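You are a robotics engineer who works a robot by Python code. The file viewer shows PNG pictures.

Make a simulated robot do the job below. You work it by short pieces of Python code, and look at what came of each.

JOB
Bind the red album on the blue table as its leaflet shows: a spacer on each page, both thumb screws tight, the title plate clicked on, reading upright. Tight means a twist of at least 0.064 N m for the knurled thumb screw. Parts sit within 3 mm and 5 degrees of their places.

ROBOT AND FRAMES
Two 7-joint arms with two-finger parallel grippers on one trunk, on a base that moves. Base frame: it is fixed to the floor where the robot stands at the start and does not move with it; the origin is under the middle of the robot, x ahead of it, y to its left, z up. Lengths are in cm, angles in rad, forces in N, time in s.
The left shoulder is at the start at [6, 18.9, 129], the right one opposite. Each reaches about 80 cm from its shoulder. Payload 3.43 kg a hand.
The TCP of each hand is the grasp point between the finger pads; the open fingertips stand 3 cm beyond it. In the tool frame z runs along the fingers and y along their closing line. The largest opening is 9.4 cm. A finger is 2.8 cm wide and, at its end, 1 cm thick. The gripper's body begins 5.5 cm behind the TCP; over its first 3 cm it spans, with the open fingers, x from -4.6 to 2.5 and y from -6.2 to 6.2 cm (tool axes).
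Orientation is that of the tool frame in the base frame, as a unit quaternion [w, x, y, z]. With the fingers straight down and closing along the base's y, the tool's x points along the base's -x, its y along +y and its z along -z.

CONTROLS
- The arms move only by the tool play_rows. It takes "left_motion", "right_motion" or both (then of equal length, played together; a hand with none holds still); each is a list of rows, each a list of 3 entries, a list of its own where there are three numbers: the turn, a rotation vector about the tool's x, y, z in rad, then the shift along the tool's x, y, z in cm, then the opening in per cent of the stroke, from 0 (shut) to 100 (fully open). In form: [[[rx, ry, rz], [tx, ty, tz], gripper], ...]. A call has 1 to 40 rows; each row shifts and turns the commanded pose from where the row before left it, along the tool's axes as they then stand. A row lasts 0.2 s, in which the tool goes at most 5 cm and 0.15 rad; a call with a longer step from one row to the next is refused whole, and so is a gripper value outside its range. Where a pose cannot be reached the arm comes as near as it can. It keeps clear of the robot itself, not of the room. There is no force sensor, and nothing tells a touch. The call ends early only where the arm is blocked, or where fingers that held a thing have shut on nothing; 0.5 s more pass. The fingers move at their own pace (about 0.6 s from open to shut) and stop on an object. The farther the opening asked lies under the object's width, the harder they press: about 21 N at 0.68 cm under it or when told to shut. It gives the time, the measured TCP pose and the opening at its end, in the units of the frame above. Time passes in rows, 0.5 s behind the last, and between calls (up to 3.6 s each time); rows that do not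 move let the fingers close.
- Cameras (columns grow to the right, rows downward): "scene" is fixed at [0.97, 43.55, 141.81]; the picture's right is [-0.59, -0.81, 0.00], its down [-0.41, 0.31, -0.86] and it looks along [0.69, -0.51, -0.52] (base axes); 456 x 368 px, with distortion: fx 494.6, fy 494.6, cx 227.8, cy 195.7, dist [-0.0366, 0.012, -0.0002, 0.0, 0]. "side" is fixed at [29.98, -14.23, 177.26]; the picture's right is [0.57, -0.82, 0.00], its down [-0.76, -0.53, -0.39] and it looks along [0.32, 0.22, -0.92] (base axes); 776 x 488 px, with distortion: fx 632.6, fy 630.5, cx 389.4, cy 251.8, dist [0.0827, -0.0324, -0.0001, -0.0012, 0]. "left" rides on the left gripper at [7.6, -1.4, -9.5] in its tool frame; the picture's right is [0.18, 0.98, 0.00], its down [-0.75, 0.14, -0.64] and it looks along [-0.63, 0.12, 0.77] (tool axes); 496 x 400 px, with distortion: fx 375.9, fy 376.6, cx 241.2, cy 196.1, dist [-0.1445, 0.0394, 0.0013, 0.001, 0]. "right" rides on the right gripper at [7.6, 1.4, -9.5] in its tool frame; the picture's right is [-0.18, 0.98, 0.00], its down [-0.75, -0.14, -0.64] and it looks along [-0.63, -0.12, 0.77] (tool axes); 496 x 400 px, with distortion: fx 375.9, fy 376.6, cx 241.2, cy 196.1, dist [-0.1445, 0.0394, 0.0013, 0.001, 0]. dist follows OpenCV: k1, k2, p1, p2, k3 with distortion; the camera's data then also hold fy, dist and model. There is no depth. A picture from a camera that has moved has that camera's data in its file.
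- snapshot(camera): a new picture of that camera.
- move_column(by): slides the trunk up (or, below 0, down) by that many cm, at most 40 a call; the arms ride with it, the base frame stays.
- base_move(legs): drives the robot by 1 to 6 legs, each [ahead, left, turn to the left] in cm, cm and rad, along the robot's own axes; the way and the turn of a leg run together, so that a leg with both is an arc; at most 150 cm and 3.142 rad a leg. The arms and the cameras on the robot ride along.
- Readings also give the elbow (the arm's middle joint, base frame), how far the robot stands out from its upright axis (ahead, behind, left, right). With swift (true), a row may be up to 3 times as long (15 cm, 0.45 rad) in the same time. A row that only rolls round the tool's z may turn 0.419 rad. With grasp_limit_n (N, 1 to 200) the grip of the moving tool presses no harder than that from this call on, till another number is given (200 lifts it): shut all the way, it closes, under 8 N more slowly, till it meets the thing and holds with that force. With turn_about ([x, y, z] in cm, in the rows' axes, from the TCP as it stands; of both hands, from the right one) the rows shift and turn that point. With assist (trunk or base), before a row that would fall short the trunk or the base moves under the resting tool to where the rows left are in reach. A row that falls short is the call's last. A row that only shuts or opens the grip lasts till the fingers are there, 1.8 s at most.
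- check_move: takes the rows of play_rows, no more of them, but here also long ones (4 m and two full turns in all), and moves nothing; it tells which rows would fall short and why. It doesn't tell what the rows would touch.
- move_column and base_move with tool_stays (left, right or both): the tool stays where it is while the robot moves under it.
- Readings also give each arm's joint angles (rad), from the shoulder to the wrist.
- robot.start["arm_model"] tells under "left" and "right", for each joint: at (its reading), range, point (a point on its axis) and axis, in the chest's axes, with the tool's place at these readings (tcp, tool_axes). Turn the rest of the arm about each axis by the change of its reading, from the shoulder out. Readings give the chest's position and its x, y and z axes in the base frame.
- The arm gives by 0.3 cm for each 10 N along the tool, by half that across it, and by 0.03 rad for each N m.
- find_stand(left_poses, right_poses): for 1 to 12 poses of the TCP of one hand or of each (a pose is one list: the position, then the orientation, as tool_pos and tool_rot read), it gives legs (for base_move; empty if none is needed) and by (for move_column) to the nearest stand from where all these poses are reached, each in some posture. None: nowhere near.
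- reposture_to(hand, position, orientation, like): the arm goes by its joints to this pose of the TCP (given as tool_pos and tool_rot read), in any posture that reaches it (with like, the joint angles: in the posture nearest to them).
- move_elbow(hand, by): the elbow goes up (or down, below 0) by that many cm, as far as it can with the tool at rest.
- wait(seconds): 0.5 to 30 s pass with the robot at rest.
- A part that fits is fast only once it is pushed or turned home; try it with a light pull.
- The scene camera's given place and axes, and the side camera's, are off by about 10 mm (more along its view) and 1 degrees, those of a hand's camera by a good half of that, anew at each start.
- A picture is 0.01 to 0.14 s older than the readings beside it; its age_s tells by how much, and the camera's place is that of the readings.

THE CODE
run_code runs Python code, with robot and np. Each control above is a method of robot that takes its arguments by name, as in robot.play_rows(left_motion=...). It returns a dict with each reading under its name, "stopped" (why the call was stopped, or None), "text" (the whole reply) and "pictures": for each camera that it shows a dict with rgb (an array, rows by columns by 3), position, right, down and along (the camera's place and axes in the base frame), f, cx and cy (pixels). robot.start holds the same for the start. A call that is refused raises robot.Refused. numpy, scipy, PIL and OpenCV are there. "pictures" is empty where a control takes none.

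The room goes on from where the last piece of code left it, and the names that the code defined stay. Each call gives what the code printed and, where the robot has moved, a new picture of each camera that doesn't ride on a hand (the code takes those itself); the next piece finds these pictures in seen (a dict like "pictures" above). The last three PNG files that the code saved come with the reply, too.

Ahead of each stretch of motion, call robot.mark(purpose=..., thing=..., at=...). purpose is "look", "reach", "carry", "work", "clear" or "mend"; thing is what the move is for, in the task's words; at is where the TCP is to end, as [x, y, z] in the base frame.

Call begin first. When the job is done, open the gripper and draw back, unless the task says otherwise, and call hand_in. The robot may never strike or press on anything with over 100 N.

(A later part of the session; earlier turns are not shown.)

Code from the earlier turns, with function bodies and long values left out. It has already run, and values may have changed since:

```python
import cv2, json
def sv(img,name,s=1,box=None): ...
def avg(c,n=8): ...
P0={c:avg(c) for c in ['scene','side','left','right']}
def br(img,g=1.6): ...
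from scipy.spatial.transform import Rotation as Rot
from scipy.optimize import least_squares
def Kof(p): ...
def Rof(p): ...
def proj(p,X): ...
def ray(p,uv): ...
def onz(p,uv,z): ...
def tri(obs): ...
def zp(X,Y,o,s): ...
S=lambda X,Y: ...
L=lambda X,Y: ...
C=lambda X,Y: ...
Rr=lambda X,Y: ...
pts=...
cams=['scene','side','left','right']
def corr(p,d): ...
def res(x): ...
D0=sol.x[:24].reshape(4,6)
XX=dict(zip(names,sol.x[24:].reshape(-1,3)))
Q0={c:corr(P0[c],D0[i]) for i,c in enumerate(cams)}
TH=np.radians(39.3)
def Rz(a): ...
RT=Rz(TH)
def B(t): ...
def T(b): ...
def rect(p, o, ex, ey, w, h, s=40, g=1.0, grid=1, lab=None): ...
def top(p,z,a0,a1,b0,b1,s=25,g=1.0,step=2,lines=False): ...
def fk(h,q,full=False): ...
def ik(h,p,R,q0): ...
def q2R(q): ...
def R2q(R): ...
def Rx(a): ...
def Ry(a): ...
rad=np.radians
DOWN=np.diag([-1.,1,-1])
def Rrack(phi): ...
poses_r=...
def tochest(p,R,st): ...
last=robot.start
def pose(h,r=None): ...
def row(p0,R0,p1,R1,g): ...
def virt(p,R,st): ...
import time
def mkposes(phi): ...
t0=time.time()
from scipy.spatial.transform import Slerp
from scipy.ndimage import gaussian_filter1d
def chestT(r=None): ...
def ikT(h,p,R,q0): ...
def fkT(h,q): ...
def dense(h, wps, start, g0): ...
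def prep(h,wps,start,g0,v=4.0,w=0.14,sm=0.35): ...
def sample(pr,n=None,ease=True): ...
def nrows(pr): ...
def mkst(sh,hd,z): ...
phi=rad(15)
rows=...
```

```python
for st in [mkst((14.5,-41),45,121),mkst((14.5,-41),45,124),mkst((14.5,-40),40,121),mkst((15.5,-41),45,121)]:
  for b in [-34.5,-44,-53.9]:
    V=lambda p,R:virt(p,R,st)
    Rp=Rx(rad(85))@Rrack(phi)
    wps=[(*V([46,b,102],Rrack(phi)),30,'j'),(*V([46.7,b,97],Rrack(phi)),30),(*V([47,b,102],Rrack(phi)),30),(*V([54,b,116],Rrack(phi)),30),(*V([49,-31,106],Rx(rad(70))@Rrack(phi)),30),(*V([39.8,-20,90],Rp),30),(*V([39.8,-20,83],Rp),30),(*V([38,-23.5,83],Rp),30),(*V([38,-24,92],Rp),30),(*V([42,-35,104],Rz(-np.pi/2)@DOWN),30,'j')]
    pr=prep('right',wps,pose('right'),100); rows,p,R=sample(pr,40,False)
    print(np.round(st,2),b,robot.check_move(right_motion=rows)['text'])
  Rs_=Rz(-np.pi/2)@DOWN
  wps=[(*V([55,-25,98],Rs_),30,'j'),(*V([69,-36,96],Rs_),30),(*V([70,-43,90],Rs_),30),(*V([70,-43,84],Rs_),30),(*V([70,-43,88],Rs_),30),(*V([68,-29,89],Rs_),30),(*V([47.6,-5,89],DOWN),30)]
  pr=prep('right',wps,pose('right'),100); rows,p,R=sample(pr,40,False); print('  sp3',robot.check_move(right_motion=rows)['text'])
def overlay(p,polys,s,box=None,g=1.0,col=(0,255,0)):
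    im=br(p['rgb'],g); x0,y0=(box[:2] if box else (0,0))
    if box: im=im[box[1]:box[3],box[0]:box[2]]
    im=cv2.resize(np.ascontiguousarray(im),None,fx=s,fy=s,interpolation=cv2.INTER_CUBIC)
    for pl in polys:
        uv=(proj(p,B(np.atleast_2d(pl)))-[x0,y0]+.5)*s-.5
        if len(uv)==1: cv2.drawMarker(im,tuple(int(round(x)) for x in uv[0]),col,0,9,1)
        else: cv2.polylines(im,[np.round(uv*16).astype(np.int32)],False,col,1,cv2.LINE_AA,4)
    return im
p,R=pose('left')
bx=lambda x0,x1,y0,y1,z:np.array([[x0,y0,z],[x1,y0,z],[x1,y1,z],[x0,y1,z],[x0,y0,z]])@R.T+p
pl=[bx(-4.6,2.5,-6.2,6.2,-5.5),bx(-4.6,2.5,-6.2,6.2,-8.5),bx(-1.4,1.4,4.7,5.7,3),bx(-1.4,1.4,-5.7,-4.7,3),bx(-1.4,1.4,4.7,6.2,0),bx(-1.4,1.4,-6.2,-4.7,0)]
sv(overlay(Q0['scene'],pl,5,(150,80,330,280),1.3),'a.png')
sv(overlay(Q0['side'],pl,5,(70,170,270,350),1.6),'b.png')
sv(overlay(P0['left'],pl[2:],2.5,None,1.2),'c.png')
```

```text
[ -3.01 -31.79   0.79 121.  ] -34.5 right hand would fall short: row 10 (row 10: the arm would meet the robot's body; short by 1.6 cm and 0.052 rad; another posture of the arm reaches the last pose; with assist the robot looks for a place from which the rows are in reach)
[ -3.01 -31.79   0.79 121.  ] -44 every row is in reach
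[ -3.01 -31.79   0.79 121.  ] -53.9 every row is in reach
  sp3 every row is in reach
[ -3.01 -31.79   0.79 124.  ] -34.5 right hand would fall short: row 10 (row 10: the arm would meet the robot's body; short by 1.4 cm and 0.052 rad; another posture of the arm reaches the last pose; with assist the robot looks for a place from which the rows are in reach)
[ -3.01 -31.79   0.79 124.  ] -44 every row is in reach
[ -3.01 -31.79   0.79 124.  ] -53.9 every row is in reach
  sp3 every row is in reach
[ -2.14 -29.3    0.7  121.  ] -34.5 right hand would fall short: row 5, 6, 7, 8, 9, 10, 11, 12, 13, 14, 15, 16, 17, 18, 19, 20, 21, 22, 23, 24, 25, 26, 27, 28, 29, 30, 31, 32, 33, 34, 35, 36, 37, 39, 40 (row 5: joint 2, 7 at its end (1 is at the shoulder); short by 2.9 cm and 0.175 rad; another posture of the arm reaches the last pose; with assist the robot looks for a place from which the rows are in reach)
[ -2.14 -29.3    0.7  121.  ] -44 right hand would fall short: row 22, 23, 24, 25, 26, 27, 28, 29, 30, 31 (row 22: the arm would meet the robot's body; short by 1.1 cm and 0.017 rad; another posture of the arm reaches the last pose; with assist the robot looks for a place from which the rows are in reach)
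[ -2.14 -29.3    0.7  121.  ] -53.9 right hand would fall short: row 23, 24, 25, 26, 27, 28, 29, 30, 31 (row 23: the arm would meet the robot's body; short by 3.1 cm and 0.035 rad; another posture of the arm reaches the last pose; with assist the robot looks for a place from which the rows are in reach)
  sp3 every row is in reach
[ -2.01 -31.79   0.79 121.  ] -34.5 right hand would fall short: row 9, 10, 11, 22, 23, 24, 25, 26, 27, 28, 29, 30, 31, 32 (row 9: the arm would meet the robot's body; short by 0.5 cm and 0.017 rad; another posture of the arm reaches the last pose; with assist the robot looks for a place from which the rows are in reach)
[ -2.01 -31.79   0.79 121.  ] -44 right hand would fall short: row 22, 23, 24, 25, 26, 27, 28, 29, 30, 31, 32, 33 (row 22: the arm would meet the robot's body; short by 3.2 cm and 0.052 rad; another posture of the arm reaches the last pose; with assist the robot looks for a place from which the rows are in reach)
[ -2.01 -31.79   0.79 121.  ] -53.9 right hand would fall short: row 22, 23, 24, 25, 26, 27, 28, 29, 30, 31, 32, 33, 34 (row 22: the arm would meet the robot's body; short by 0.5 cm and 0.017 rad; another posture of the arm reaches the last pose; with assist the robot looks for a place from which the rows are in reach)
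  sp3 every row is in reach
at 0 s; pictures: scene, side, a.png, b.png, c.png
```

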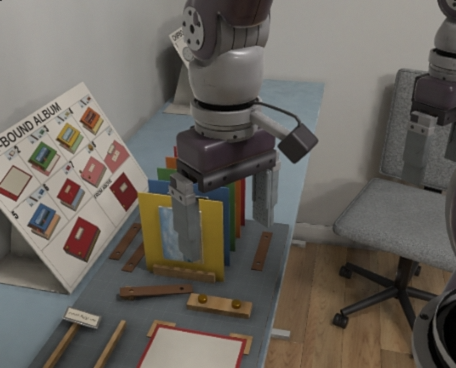

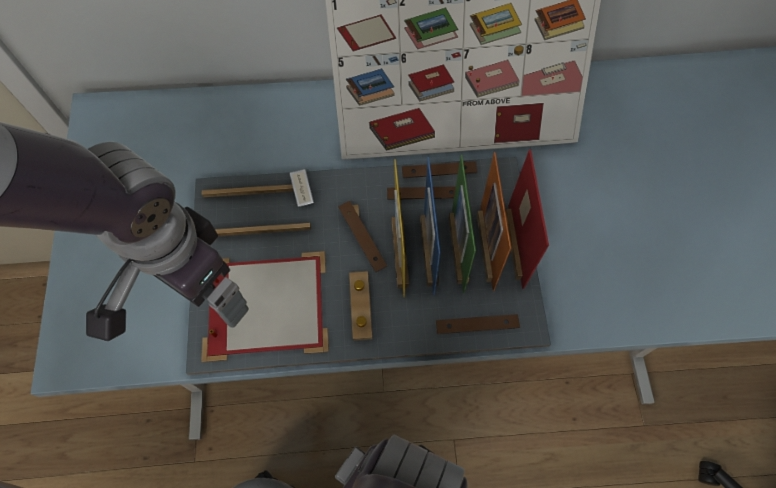

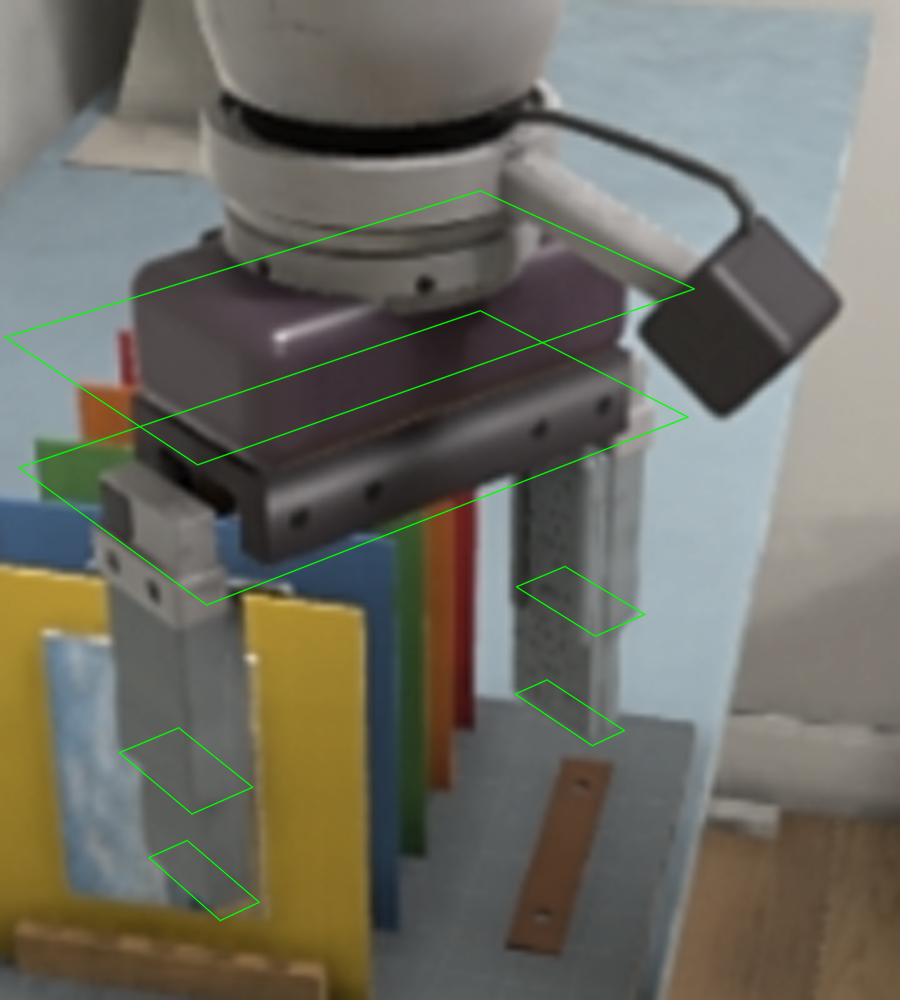

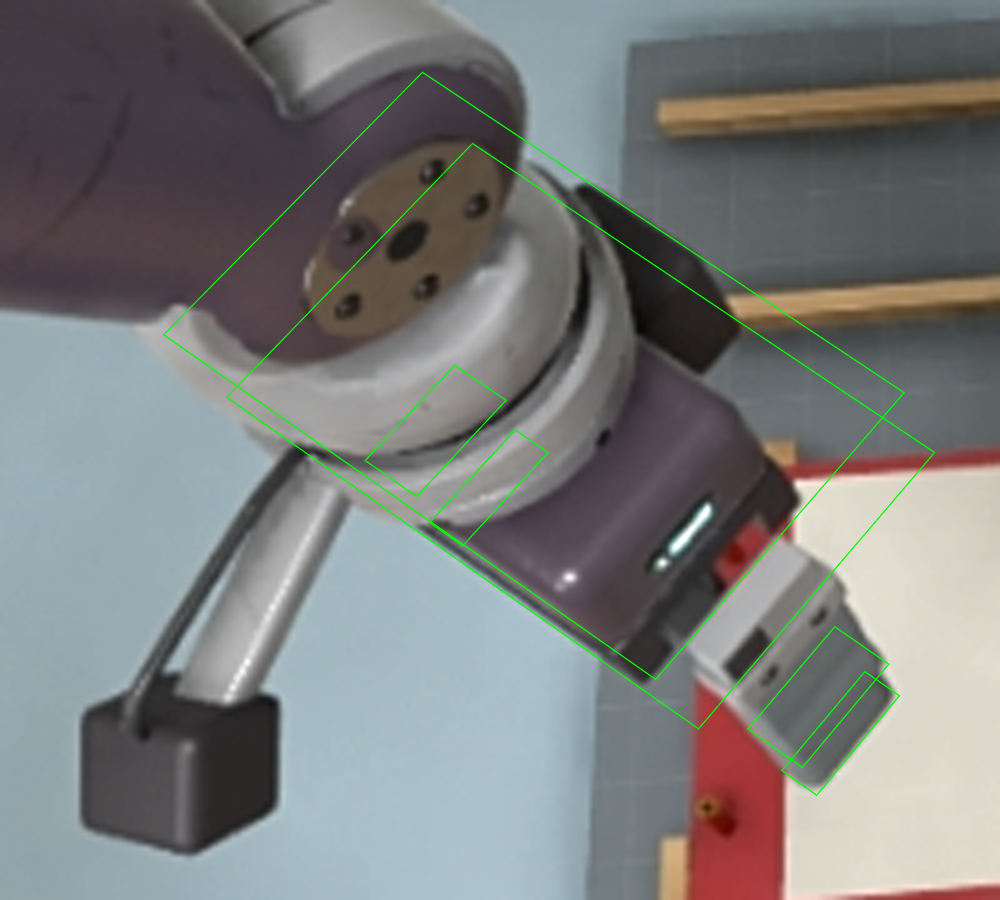

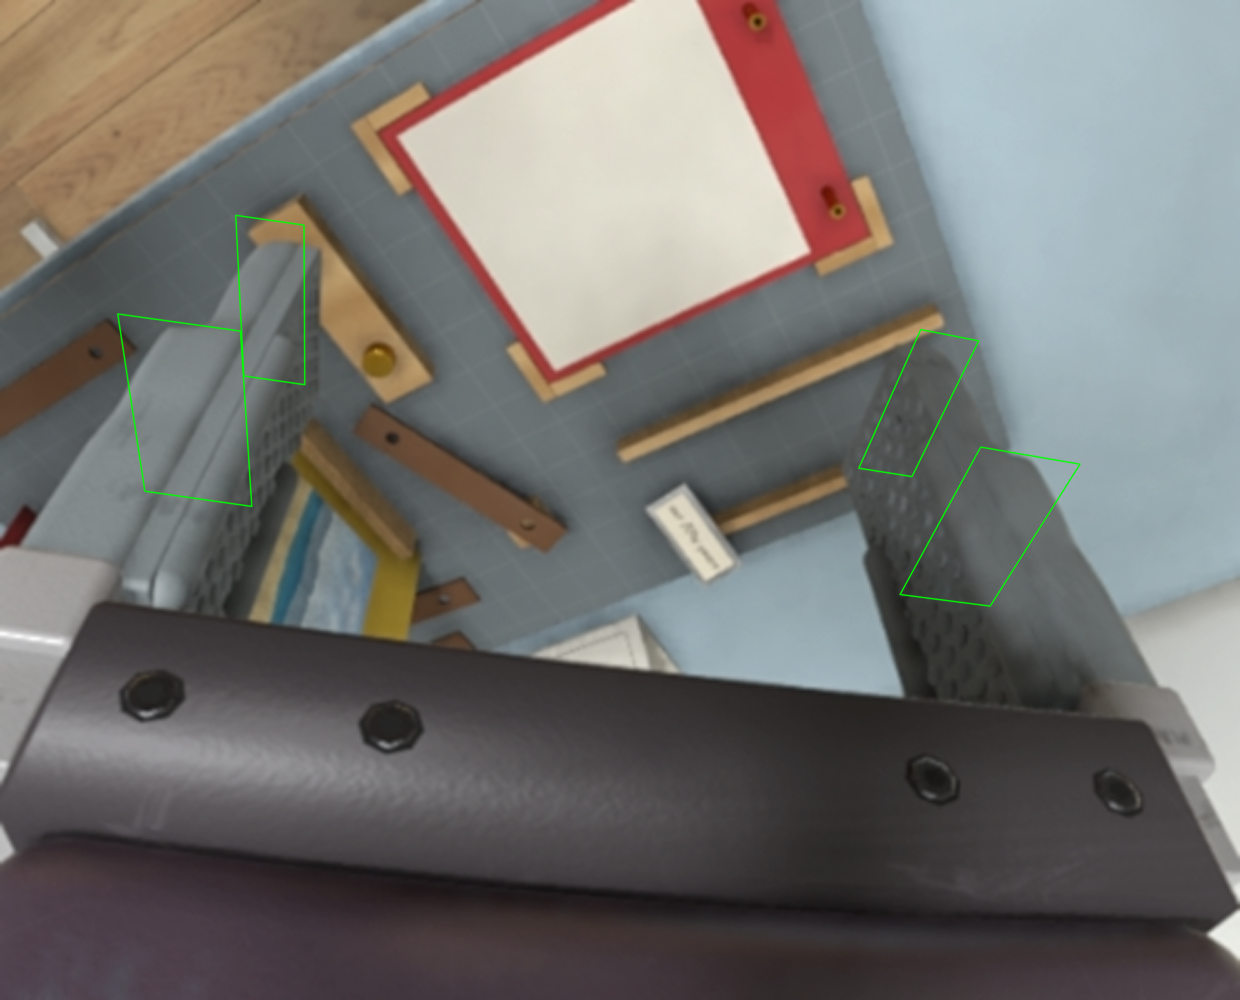

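```python
st=mkst((11.5,-40),42,120); d=B([st[0],st[1],0])[:2]; th=st[2]+TH
Vm=np.array([[np.sin(th),-(1-np.cos(th))],[1-np.cos(th),np.sin(th)]])/th
leg=np.linalg.solve(Vm,d); print(st,d,leg,th)
def mark(purpose,thing,pT): robot.mark(purpose=purpose,thing=thing,at=[float(round(x,1)) for x in B(pT)])
mark('reach','green page',np.array([st[0],st[1],0])+Rz(st[2])@np.array([31.8,-14.5,106.8]))
last=robot.base_move(legs=[[float(leg[0]),float(leg[1]),float(th)]]); print(last['text'])
P1={c:avg(c) for c in cams}; r1=last
print(pose('right'),chestT())
sv(P1['right']['rgb'],'a.png',2.5)
print(P1['side']['position'])
```

```text
(np.float64(-5.502137279671135), np.float64(-29.889790906058522), np.float64(0.7330382858376184), 120) [ 14.674 -26.615] [ -6.758 -32.403] 1.41895268187139
time_s: 3.7
left_tool_pos: [4.32, 13.04, 112.01]
left_tool_rot: [0.0, -0.643, 0.766, -0.001]
left_grip_width: 9.4
left_joint angles: [-0.061, 0.262, 0.375, 2.033, 0.0, 0.471, 0.061]
left_elbow: [0.54, -1.73, 155.28]
right_tool_pos: [34.28, 1.86, 112.8]
right_tool_rot: [-0.001, -0.644, 0.765, -0.001]
right_grip_width: 9.42
right_joint angles: [-0.166, 0.003, 0.567, 2.136, 0.0, 0.436, 0.166]
right_elbow: [33.88, -12.47, 156.52]
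trunk travel left (down, up): [-86.2, 12.8]
robot x, y, heading: [14.52, -26.9, 1.394]
stands out: [42.3, 25.7, 26.5, 26.5]
chest position: [14.45, -26.83, 129.08]
chest axes: [[0.1736, 0.9848, -0.0005], [-0.9848, 0.1736, 0.0005], [0.0006, 0.0004, 1.0]]
cut short: leg 1
noise 0.6906025228234765
noise 0.6909460254457315
noise 3.104539990642206
noise 4.736224359951797
(array([ 27.705, -20.273, 112.8  ]), array([[-0.756, -0.655, -0.002],
       [-0.655,  0.756, -0.002],
       [ 0.003, -0.   , -1.   ]])) (array([ -5.812, -29.914, 129.08 ]), array([[ 0.758, -0.652,  0.001],
       [ 0.652,  0.758, -0.   ],
       [-0.   ,  0.001,  1.   ]]))
[ 29.98 -14.23 177.26]
at 4 s; pictures: scene, side, a.png
```

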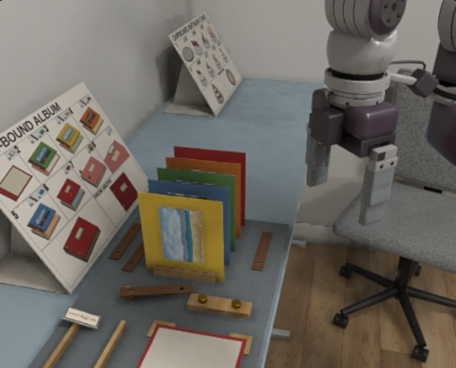

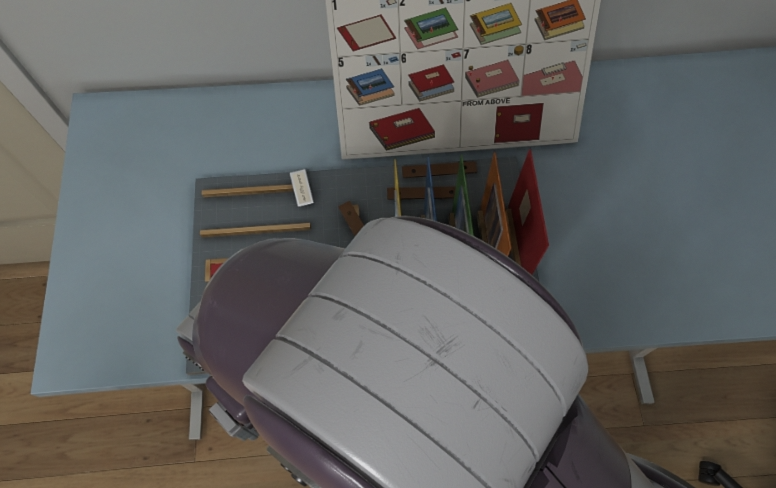

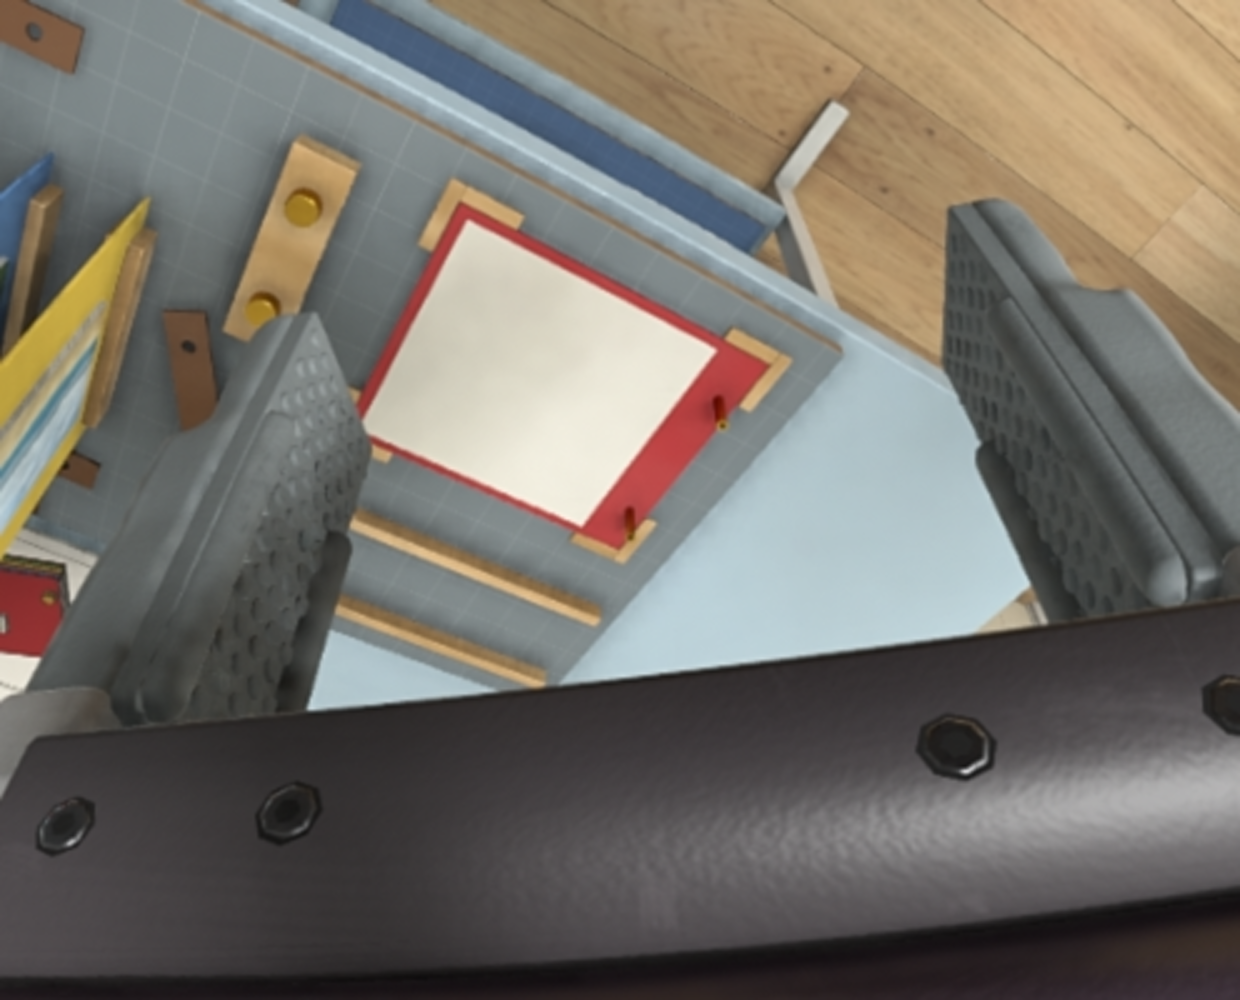

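```python
print(last['stopped'],last.get('cut short'))
from scipy.ndimage import map_coordinates
def samp(p,uv):
    src=p.get('fl',p['rgb']).astype(np.float32); sh=uv.shape[:-1]
    u=uv.reshape(1,-1,2).astype(np.float32)
    return np.stack([map_coordinates(src[...,i],[u[0,:,1],u[0,:,0]],order=1,mode='nearest') for i in range(3)],-1).reshape(*sh,3)
def edge(p,A,Bb,w=3,n=25,ch=(0,1,0),sign=0):
    # sub-pixel edge points near the projected 3D segment (table frame)
    X=np.linspace(A,Bb,n); uv=proj(p,B(X)); t=np.gradient(uv,axis=0); t/=np.linalg.norm(t,axis=1)[:,None]; nn=np.c_[-t[:,1],t[:,0]]
    s=np.arange(-w-1,w+1.01,.1); v=samp(p,uv[:,None]+s[None,:,None]*nn[:,None])
    g=gaussian_filter1d(v,6,axis=1,order=1)
    g=np.linalg.norm(g,axis=2) if ch is None else g@np.array(ch,float)
    g=np.abs(g) if sign==0 else g*sign
    g[:,:10]=0; g[:,-10:]=0; k=g.argmax(1)
    return uv+s[k][:,None]*nn,s[k]
Q1={c:corr(P1[c],D0[i]) for i,c in enumerate(cams)}
Wq=np.array([[40.62,-20.93,81.44],[54.63,-20.93,81.44],[54.63,-6.93,81.44],[40.62,-6.93,81.44],[40.62,-20.93,81.44]])
pl=[Wq,[[43.13,-5.19,81.44],[43.13,-5.19,83.5]],[[52.13,-5.19,81.44],[52.13,-5.19,83.5]]]+[T(XX[k]) for k in XX]
sv(overlay(Q1['right'],pl,4,(0,0,380,280)),'a.png')
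sv(overlay(Q1['scene'],pl,6,(50,130,300,368),1.3),'b.png')
sv(overlay(Q0['left'],pl,4,(80,0,400,280),1.3),'c.png')
```

```text
None leg 1
at 4 s; pictures: a.png, b.png, c.png
```

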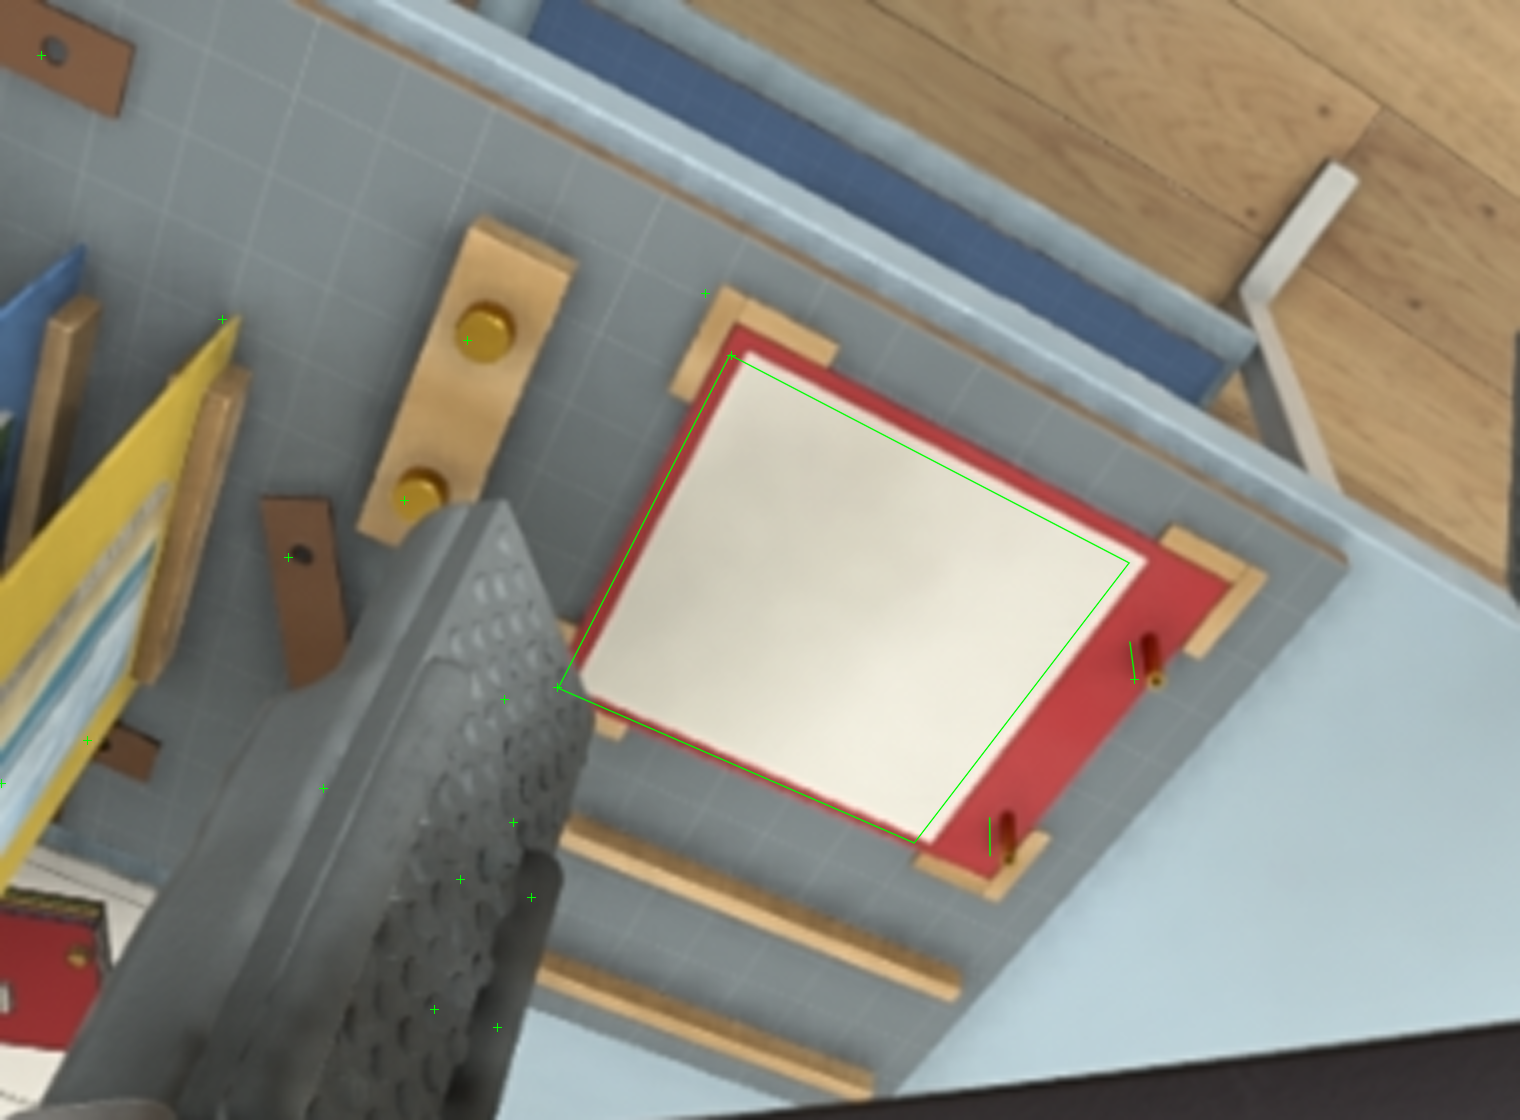

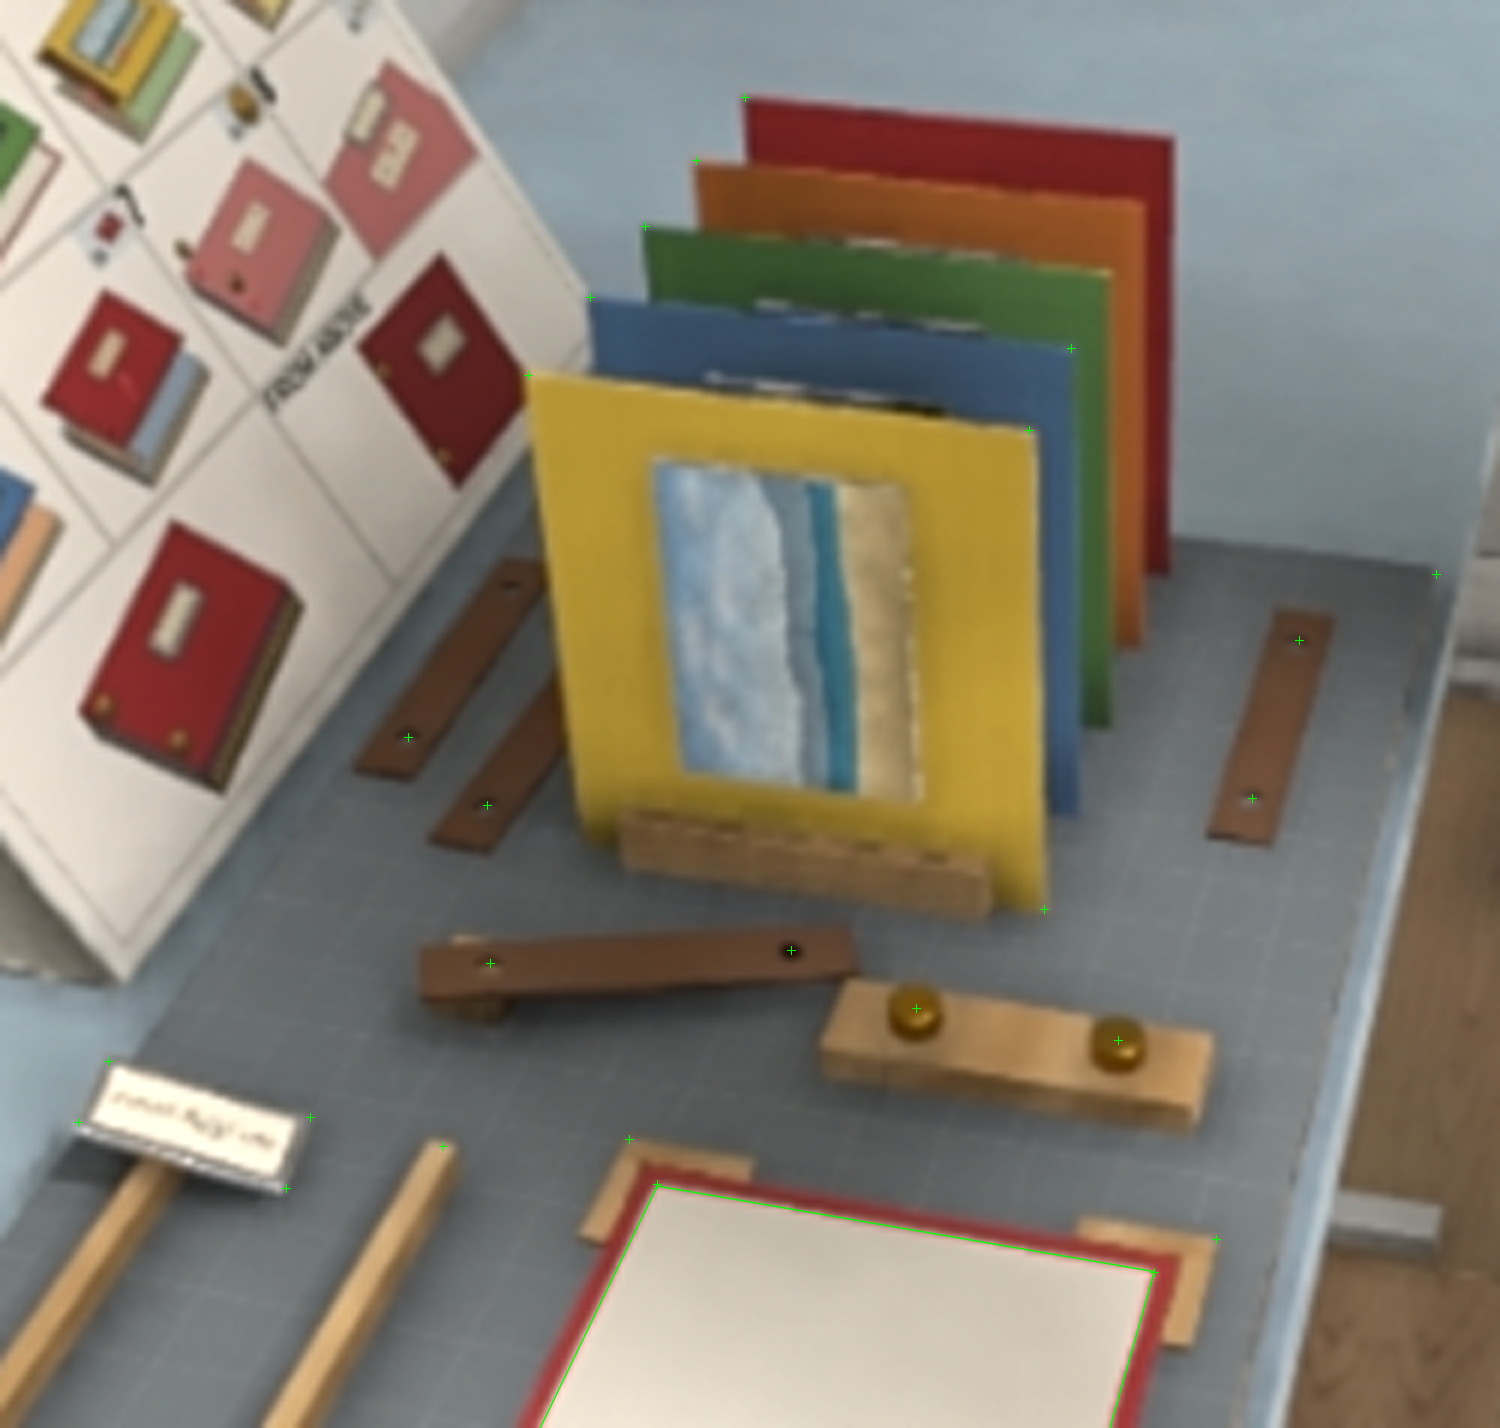

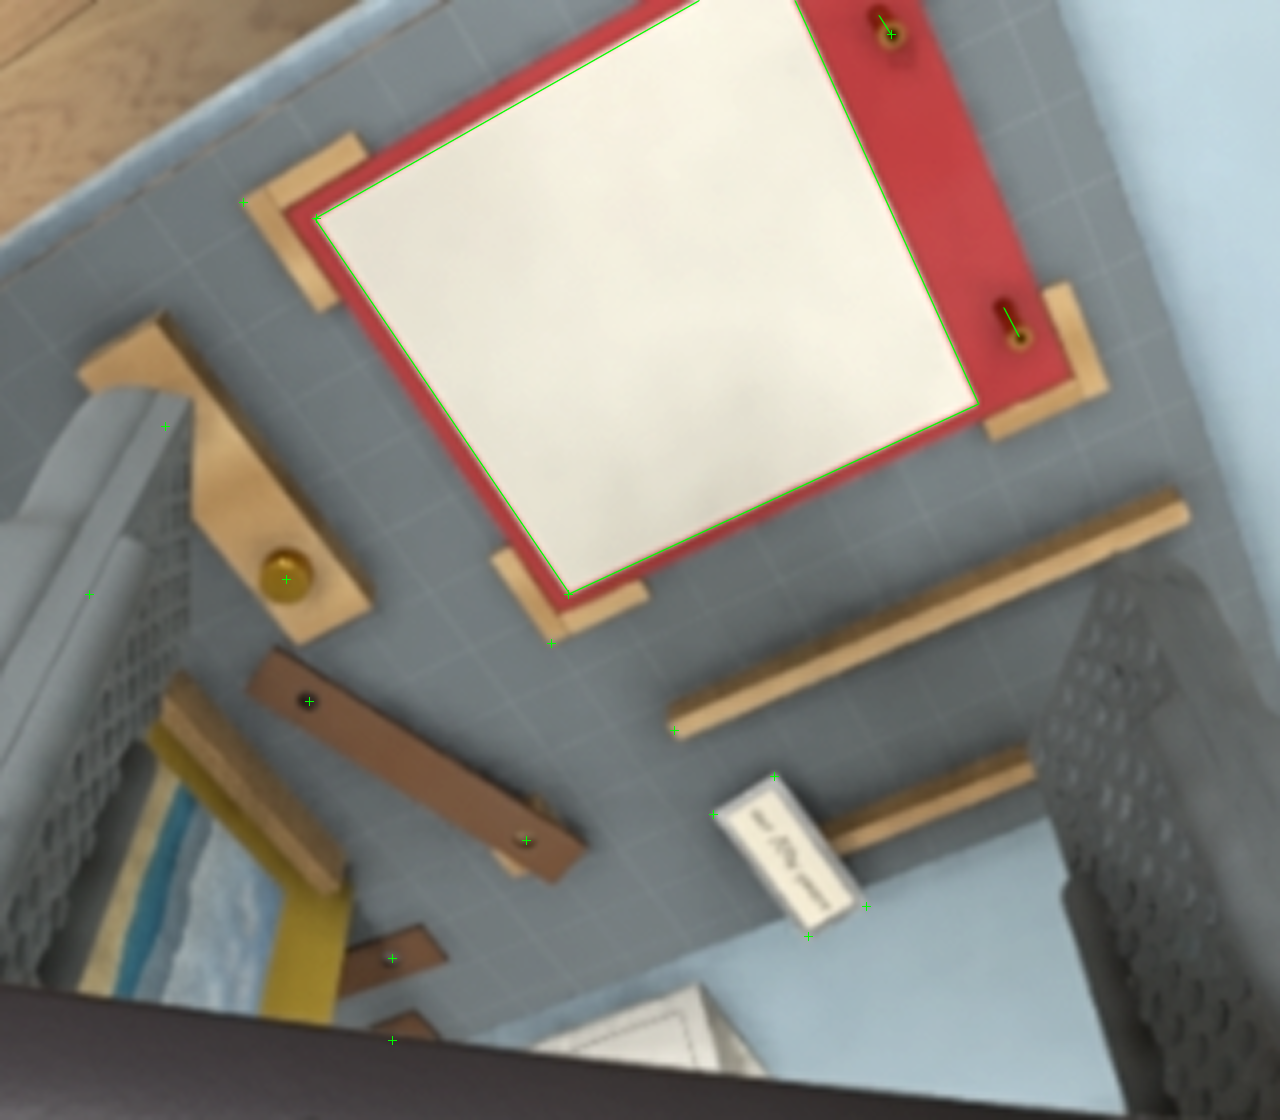

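```python
VW={}; OB=[]
def addview(n,c,p): VW[n]=(c,p)
for c in cams: addview(c+'0',c,P0[c])
addview('right1','right',P1['right'])
for k,o in pts.items():
    for c,uv in o.items():
        if (k,c) in [('w_fr','scene'),('y_tn','scene'),('b_tn','scene')] or k=='mat_nr': continue
        OB.append((c+'0',k,uv,0.8 if k[:3] in('pl_','jig','rai') else 0.4))
def addobs(v,o,s,d,sg=0.4):
    for k,(x,y) in d.items(): OB.append((v,k,zp(x,y,o,s),sg))
addobs('right1',(0,0),4,dict(w_nr=(748,350),w_nl=(1148,560),w_fl=(932,844),post_n=(1156,681),post_f=(1009,859),screw_n=(484,337),screw_f=(419,498),sp1_a=(302,554),sp2_a=(55,51),sp4_a=(105,744),y_bn=(240,316),b_bn=(84,246),jig_nr=(724,285),c_nl=(1232,586),c_fl=(992,880),c_nr=(738,322)))
addobs('left0',(80,0),4,dict(w_fl=(977,403),post_f=(1020,338),c_fl=(1074,377),c_nr=(285,210)))
addobs('side0',(180,140),4,dict(w_nl=(188,842),b_bn=(1017,620),c_nl=(108,862),c_nr=(572,824),g_tn=(1181,441),o_tn=(1322,432),r_tn=(1472,421),g_bn=(1137,611),o_bn=(1256,603),r_bn=(1372,595),sp3_b=(1140,108),sp4_b=(1085,207)))
addobs('scene0',(50,130),6,dict(w_fr=(658,1184),y_tn=(1035,430),b_tn=(1074,348),g_tn=(1110,271),o_tn=(1144,203),r_tn=(1175,136),b_bn=(1078,818),g_bn=(1111,729),o_bn=(1142,649),r_bn=(1170,574),sp3_b=(511,585),c_nr=(1180,1257)))
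OB=[o for o in OB if o[1]!='sp4_b']
GO=[('left','s',-2,(152,695)),('left','s',-1,(391,727)),('left','s',1,(933,780)),('left','s',2,(1118,792)),('right','s',-2,(65,825)),('right','s',-1,(288,812)),('right','s',1,(956,746)),
('left','t',-1,(321,251)),('left','t',1,(897,348)),('left','u',1,(843,470)),('right','t',-1,(316,315)),('right','u',-1,(371,445)),('right','t',1,(948,208)),('right','u',1,(943,365))]
def toolcam(h):
    p=dict(P0[h]); R=q2R(robot.start[h+'_tool_rot']); sg=1 if h=='left' else -1
    p['position']=np.array([7.6,-1.43*sg,-9.55]); p['right']=np.array([.1851*sg,.9827,0]); p['along']=np.array([-.6299,.1186*sg,.7676]); p['down']=np.cross(p['along'],p['right']); return p
TC={h:toolcam(h) for h in ['left','right']}
XT={k:T(v) for k,v in XX.items()}; DC={c:D0[i] for i,c in enumerate(cams)}; DV={}
def BA(verbose=True):
    global XT,DC,DV,GP
    ks=sorted({o[1] for o in OB}); hv=[v for v in VW if VW[v][0] in('left','right')]
    for k in ks:
        if k not in XT: XT[k]=T(tri([(corr(VW[v][1],DC[VW[v][0]]),uv) for v,kk,uv,s in OB if kk==k])[0])
    ki={k:i for i,k in enumerate(ks)}
    by={v:(np.array([ki[o[1]] for o in OB if o[0]==v],int),np.array([o[2] for o in OB if o[0]==v]),np.array([o[3] for o in OB if o[0]==v])) for v in VW}
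    def un(x):
        return dict(zip(cams,x[:24].reshape(4,6))),dict(zip(hv,x[24:24+6*len(hv)].reshape(-1,6))),x[24+6*len(hv):30+6*len(hv)],x[30+6*len(hv):].reshape(-1,3)
    def f(x,rep=False):
        dc,dv,g,X=un(x); r=[]; XB=B(X)
        for v,(c,p) in VW.items():
            q=corr(p,dc[c]+dv.get(v,0)); i,uv,s=by[v]
            if len(i)==0: continue
            e=proj(q,XB[i])-uv; r.append((e/s[:,None]).ravel())
            if rep: print(v,'rms %.2f'%np.sqrt((e**2).mean()),dv.get(v,''),[(ks[j],np.round(ee,1)) for j,ee in zip(i,e) if np.abs(ee).max()>1.2])
        for c in cams:
            s=1 if c in('scene','side') else .6
            r.append(dc[c]/(np.array([.7,.7,1.2,.012,.012,.012])*s))
        for v in hv: r.append(dv[v]/np.array([.07,.07,.07,.0015,.0015,.0015]))
        for h,t,k,uv in GO:
            Xg=[g[0],np.sign(k)*g[abs(k)],g[3]] if t=='s' else [g[4]*(1 if t=='t' else -1),k*g[5],3.0]
            e=proj(corr(TC[h],dc[h]),Xg)[0]-zp(*uv,(0,0),2.5); r.append(e/(.7 if t=='s' else 2))
            if rep and np.abs(e).max()>2: print(h,t,k,e)
        r.append([(g[0]-2.5)/.1,(g[4]-1.3)/.1,(g[5]-4.7)/.05])
        Z=dict(zip(ks,X[:,2]))
        for grp in (['w_nr','w_fr','w_nl','w_fl'],['post_n','post_f'],['sp2_a','sp2_b','sp3_a','sp3_b','sp4_a'],[c+e for c in 'ybgor' for e in('_tf','_tn')],['screw_f','screw_n']):
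            m=np.mean([Z[g_] for g_ in grp]); r.append([(Z[g_]-m)/.03 for g_ in grp])
        return np.concatenate(r)
    x0=np.r_[np.concatenate([DC[c] for c in cams]),np.zeros(6*len(hv)),[2.5,2,4,-6.3,1.3,4.7],np.array([XT[k] for k in ks]).ravel()]
    s=least_squares(f,x0,loss='soft_l1',x_scale='jac',max_nfev=60)
    DC,DV,GP,X=un(s.x); XT.update(dict(zip(ks,X)))
    f(s.x,True); print(DC,GP)
    if verbose:
        for k in ks: print(k,np.round(XT[k],2),end='; ')
BA()
```

```text
scene0 rms 0.29  [('y_tn', array([-1.3,  0.1]))]
side0 rms 0.20  []
left0 rms 0.33 [-0.003 -0.004 -0.035  0.     0.    -0.   ] []
right0 rms 0.13 [ 0.024  0.01  -0.01  -0.     0.001 -0.   ] []
right1 rms 0.17 [-0.024 -0.032  0.019  0.001 -0.001  0.001] []
{'scene': array([-0.756,  0.45 , -0.726,  0.007,  0.009,  0.02 ]), 'side': array([ 0.254,  0.28 , -0.302,  0.005,  0.   ,  0.005]), 'left': array([-0.182,  0.008, -1.144,  0.003,  0.012,  0.003]), 'right': array([-0.447,  0.154,  0.177, -0.007, -0.003, -0.003])} [ 2.424  2.148  3.913 -6.29   1.322  4.74 ]
b_bn [ 46.95 -39.92  80.77]; b_tf [ 61.92 -39.57  98.56]; b_tn [ 46.89 -39.55  98.57]; c_fl [55.03 -4.12 81.19]; c_nl [39.96 -3.99 80.93]; c_nr [ 39.83 -21.74  81.06]; g_bn [ 46.92 -44.81  80.74]; g_tf [ 61.95 -44.43  98.55]; g_tn [ 46.77 -44.4   98.57]; jig_fr [ 55.91 -22.59  81.16]; jig_nr [ 38.97 -22.57  81.1 ]; o_bn [ 46.89 -49.65  80.71]; o_tf [ 61.95 -49.23  98.55]; o_tn [ 46.71 -49.19  98.56]; pl_fl [ 69.93 -17.57  83.47]; pl_fr [ 70.44 -20.1   83.36]; pl_nl [ 64.46 -18.49  81.39]; pl_nr [ 65.07 -21.22  81.28]; post_f [51.95 -5.25 83.52]; post_n [42.92 -5.25 83.52]; r_bn [ 46.83 -54.33  80.81]; r_tf [ 61.97 -54.41  98.56]; r_tn [ 46.72 -54.28  98.56]; rail1 [ 60.56 -20.46  81.89]; screw_f [ 48.95 -28.    82.68]; screw_n [ 42.96 -27.99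  82.68]; sp1_a [ 53.8  -30.96  81.39]; sp1_b [ 61.87 -27.12  82.63]; sp2_a [ 41.5  -41.68  81.15]; sp2_b [ 41.46 -50.73  81.16]; sp3_a [ 69.92 -38.76  81.15]; sp3_b [ 70.   -47.87  81.16]; sp4_a [ 65.8  -35.72  81.16]; w_fl [54.51 -7.01 81.18]; w_fr [ 54.55 -21.16  81.18]; w_nl [40.43 -7.03 81.18]; w_nr [ 40.41 -21.08  81.17]; y_bn [ 46.86 -35.03  80.92]; y_tf [ 61.97 -34.75  98.56]; y_tn [ 46.97 -34.76  98.57];
at 4 s; pictures: none, as the robot has not moved
```

```python
mark('reach','green page',pose('right')[0]-[0,0,9])
last=robot.move_column(by=-9); print(last['text'])
def cam(c,n=6):
    ims=[]
    for i in range(n):
        p=robot.snapshot(camera=c)['pictures'][c]; ims.append(p['rgb'].astype(np.float32))
    p=dict(p); p['fl']=np.mean(ims,0); p['rgb']=np.clip(p['fl']+.5,0,255).astype(np.uint8)
    q=corr(p,DC[c]); q['raw']=p; return q
def vcam(h,p,R):
    t=corr(TC[h],DC[h]); q=dict(t); Rb=RT@R
    q['position']=B(p)+Rb@t['position']
    for k in('right','down','along'): q[k]=Rb@t[k]
    return q
RL=Rz(rad(-50))@Rrack(rad(25))@Rz(np.pi)
pL=np.array([36.8,7.8,102.0])-RL@np.array([7.6,-1.4,-9.5])
vc=vcam('left',pL,RL); print(pL,proj(vc,B([XT['post_n'],XT['post_f'],XT['c_nl'],XT['c_fl'],XT['c_nr'],XT['w_fr']])))
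print('tips',[pL+RL@np.array([0,y,3]) for y in(-5.7,5.7)])
for j7 in(-2.5,2.5): print(ikT('left',pL,RL,np.array([0,1,.3,1,0,-1,j7])))
phi=rad(15); RK=Rrack(phi)
pg=np.array([46.6,-44.45,97.0]); pre=pg-RK[:,2]*5
print(ikT('right',pre,RK,np.array(last['right_joint angles'])))
pr=prep('right',[(pre,RK,26,'j')],pose('right'),100); rows,p,R=sample(pr); print(len(rows),robot.check_move(right_motion=rows)['text']); print(np.c_[p,p+3*R[:,:,2]])
```

```text
time_s: 5.3
left_tool_pos: [4.36, 13.08, 102.99]
left_tool_rot: [0.0, -0.642, 0.767, -0.001]
left_grip_width: 9.4
left_joint angles: [-0.063, 0.26, 0.38, 2.03, 0.0, 0.471, 0.061]
left_elbow: [0.64, -1.58, 145.74]
right_tool_pos: [34.13, 1.87, 103.74]
right_tool_rot: [-0.001, -0.643, 0.766, -0.001]
right_grip_width: 9.42
right_joint angles: [-0.164, 0.007, 0.565, 2.138, 0.0, 0.433, 0.166]
right_elbow: [34.09, -12.74, 147.82]
trunk travel left (down, up): [-77.2, 21.8]
robot x, y, heading: [14.5, -26.89, 1.392]
stands out: [42.3, 25.6, 26.5, 26.4]
chest position: [14.26, -26.73, 120.21]
chest axes: [[0.1747, 0.9846, -0.0007], [-0.9846, 0.1747, 0.0], [0.0001, 0.0007, 1.0]]
[39.197  2.765 91.097] [[264.815 128.584]
 [172.595  46.795]
 [275.056 188.68 ]
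 [134.509  53.054]
 [401.983  73.677]
 [280.015 -17.553]]
tips [array([45.311,  4.346, 89.829]), array([36.579, -2.982, 89.829])]
(array([-0.101,  1.289,  0.445,  0.732, -1.79 , -1.181, -2.402]), np.float64(0.0001322268962312819), np.float64(0.5997923191182988))
(array([-0.133,  1.436, -0.215,  1.715, -1.227, -1.08 ,  3.002]), np.float64(8.06573536379174), np.float64(6.391331908162101e-12))
(array([ 1.072,  0.403,  1.313,  1.911, -0.357, -1.764, -0.17 ]), np.float64(0.00018475168379386933), np.float64(0.24326478196609558))
13 every row is in reach
[[ 27.596 -20.17  103.74   27.59  -20.176 100.74 ]
 [ 29.224 -20.387 102.757  29.329 -20.293  99.76 ]
 [ 32.466 -21.166 100.879  32.815 -20.885  97.913]
 [ 35.62  -22.461  99.145  36.246 -22.01   96.246]
 [ 38.587 -24.313  97.597  39.523 -23.716  94.81 ]
 [ 41.066 -26.61   96.387  42.328 -25.907  93.757]
 [ 42.893 -29.148  95.59   44.474 -28.39   93.155]
 [ 44.072 -31.806  95.199  45.956 -31.045  92.992]
 [ 44.636 -34.486  95.194  46.799 -33.775  93.241]
 [ 44.641 -37.113  95.538  47.052 -36.506  93.858]
 [ 44.15  -39.637  96.184  46.768 -39.183  94.791]
 [ 43.225 -42.021  97.08   46.004 -41.763  95.98 ]
 [ 42.279 -43.701  97.886  45.146 -43.615  97.006]
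 [ 41.77  -44.45   98.294  44.668 -44.45   97.518]]
at 5 s; pictures: scene, side
```

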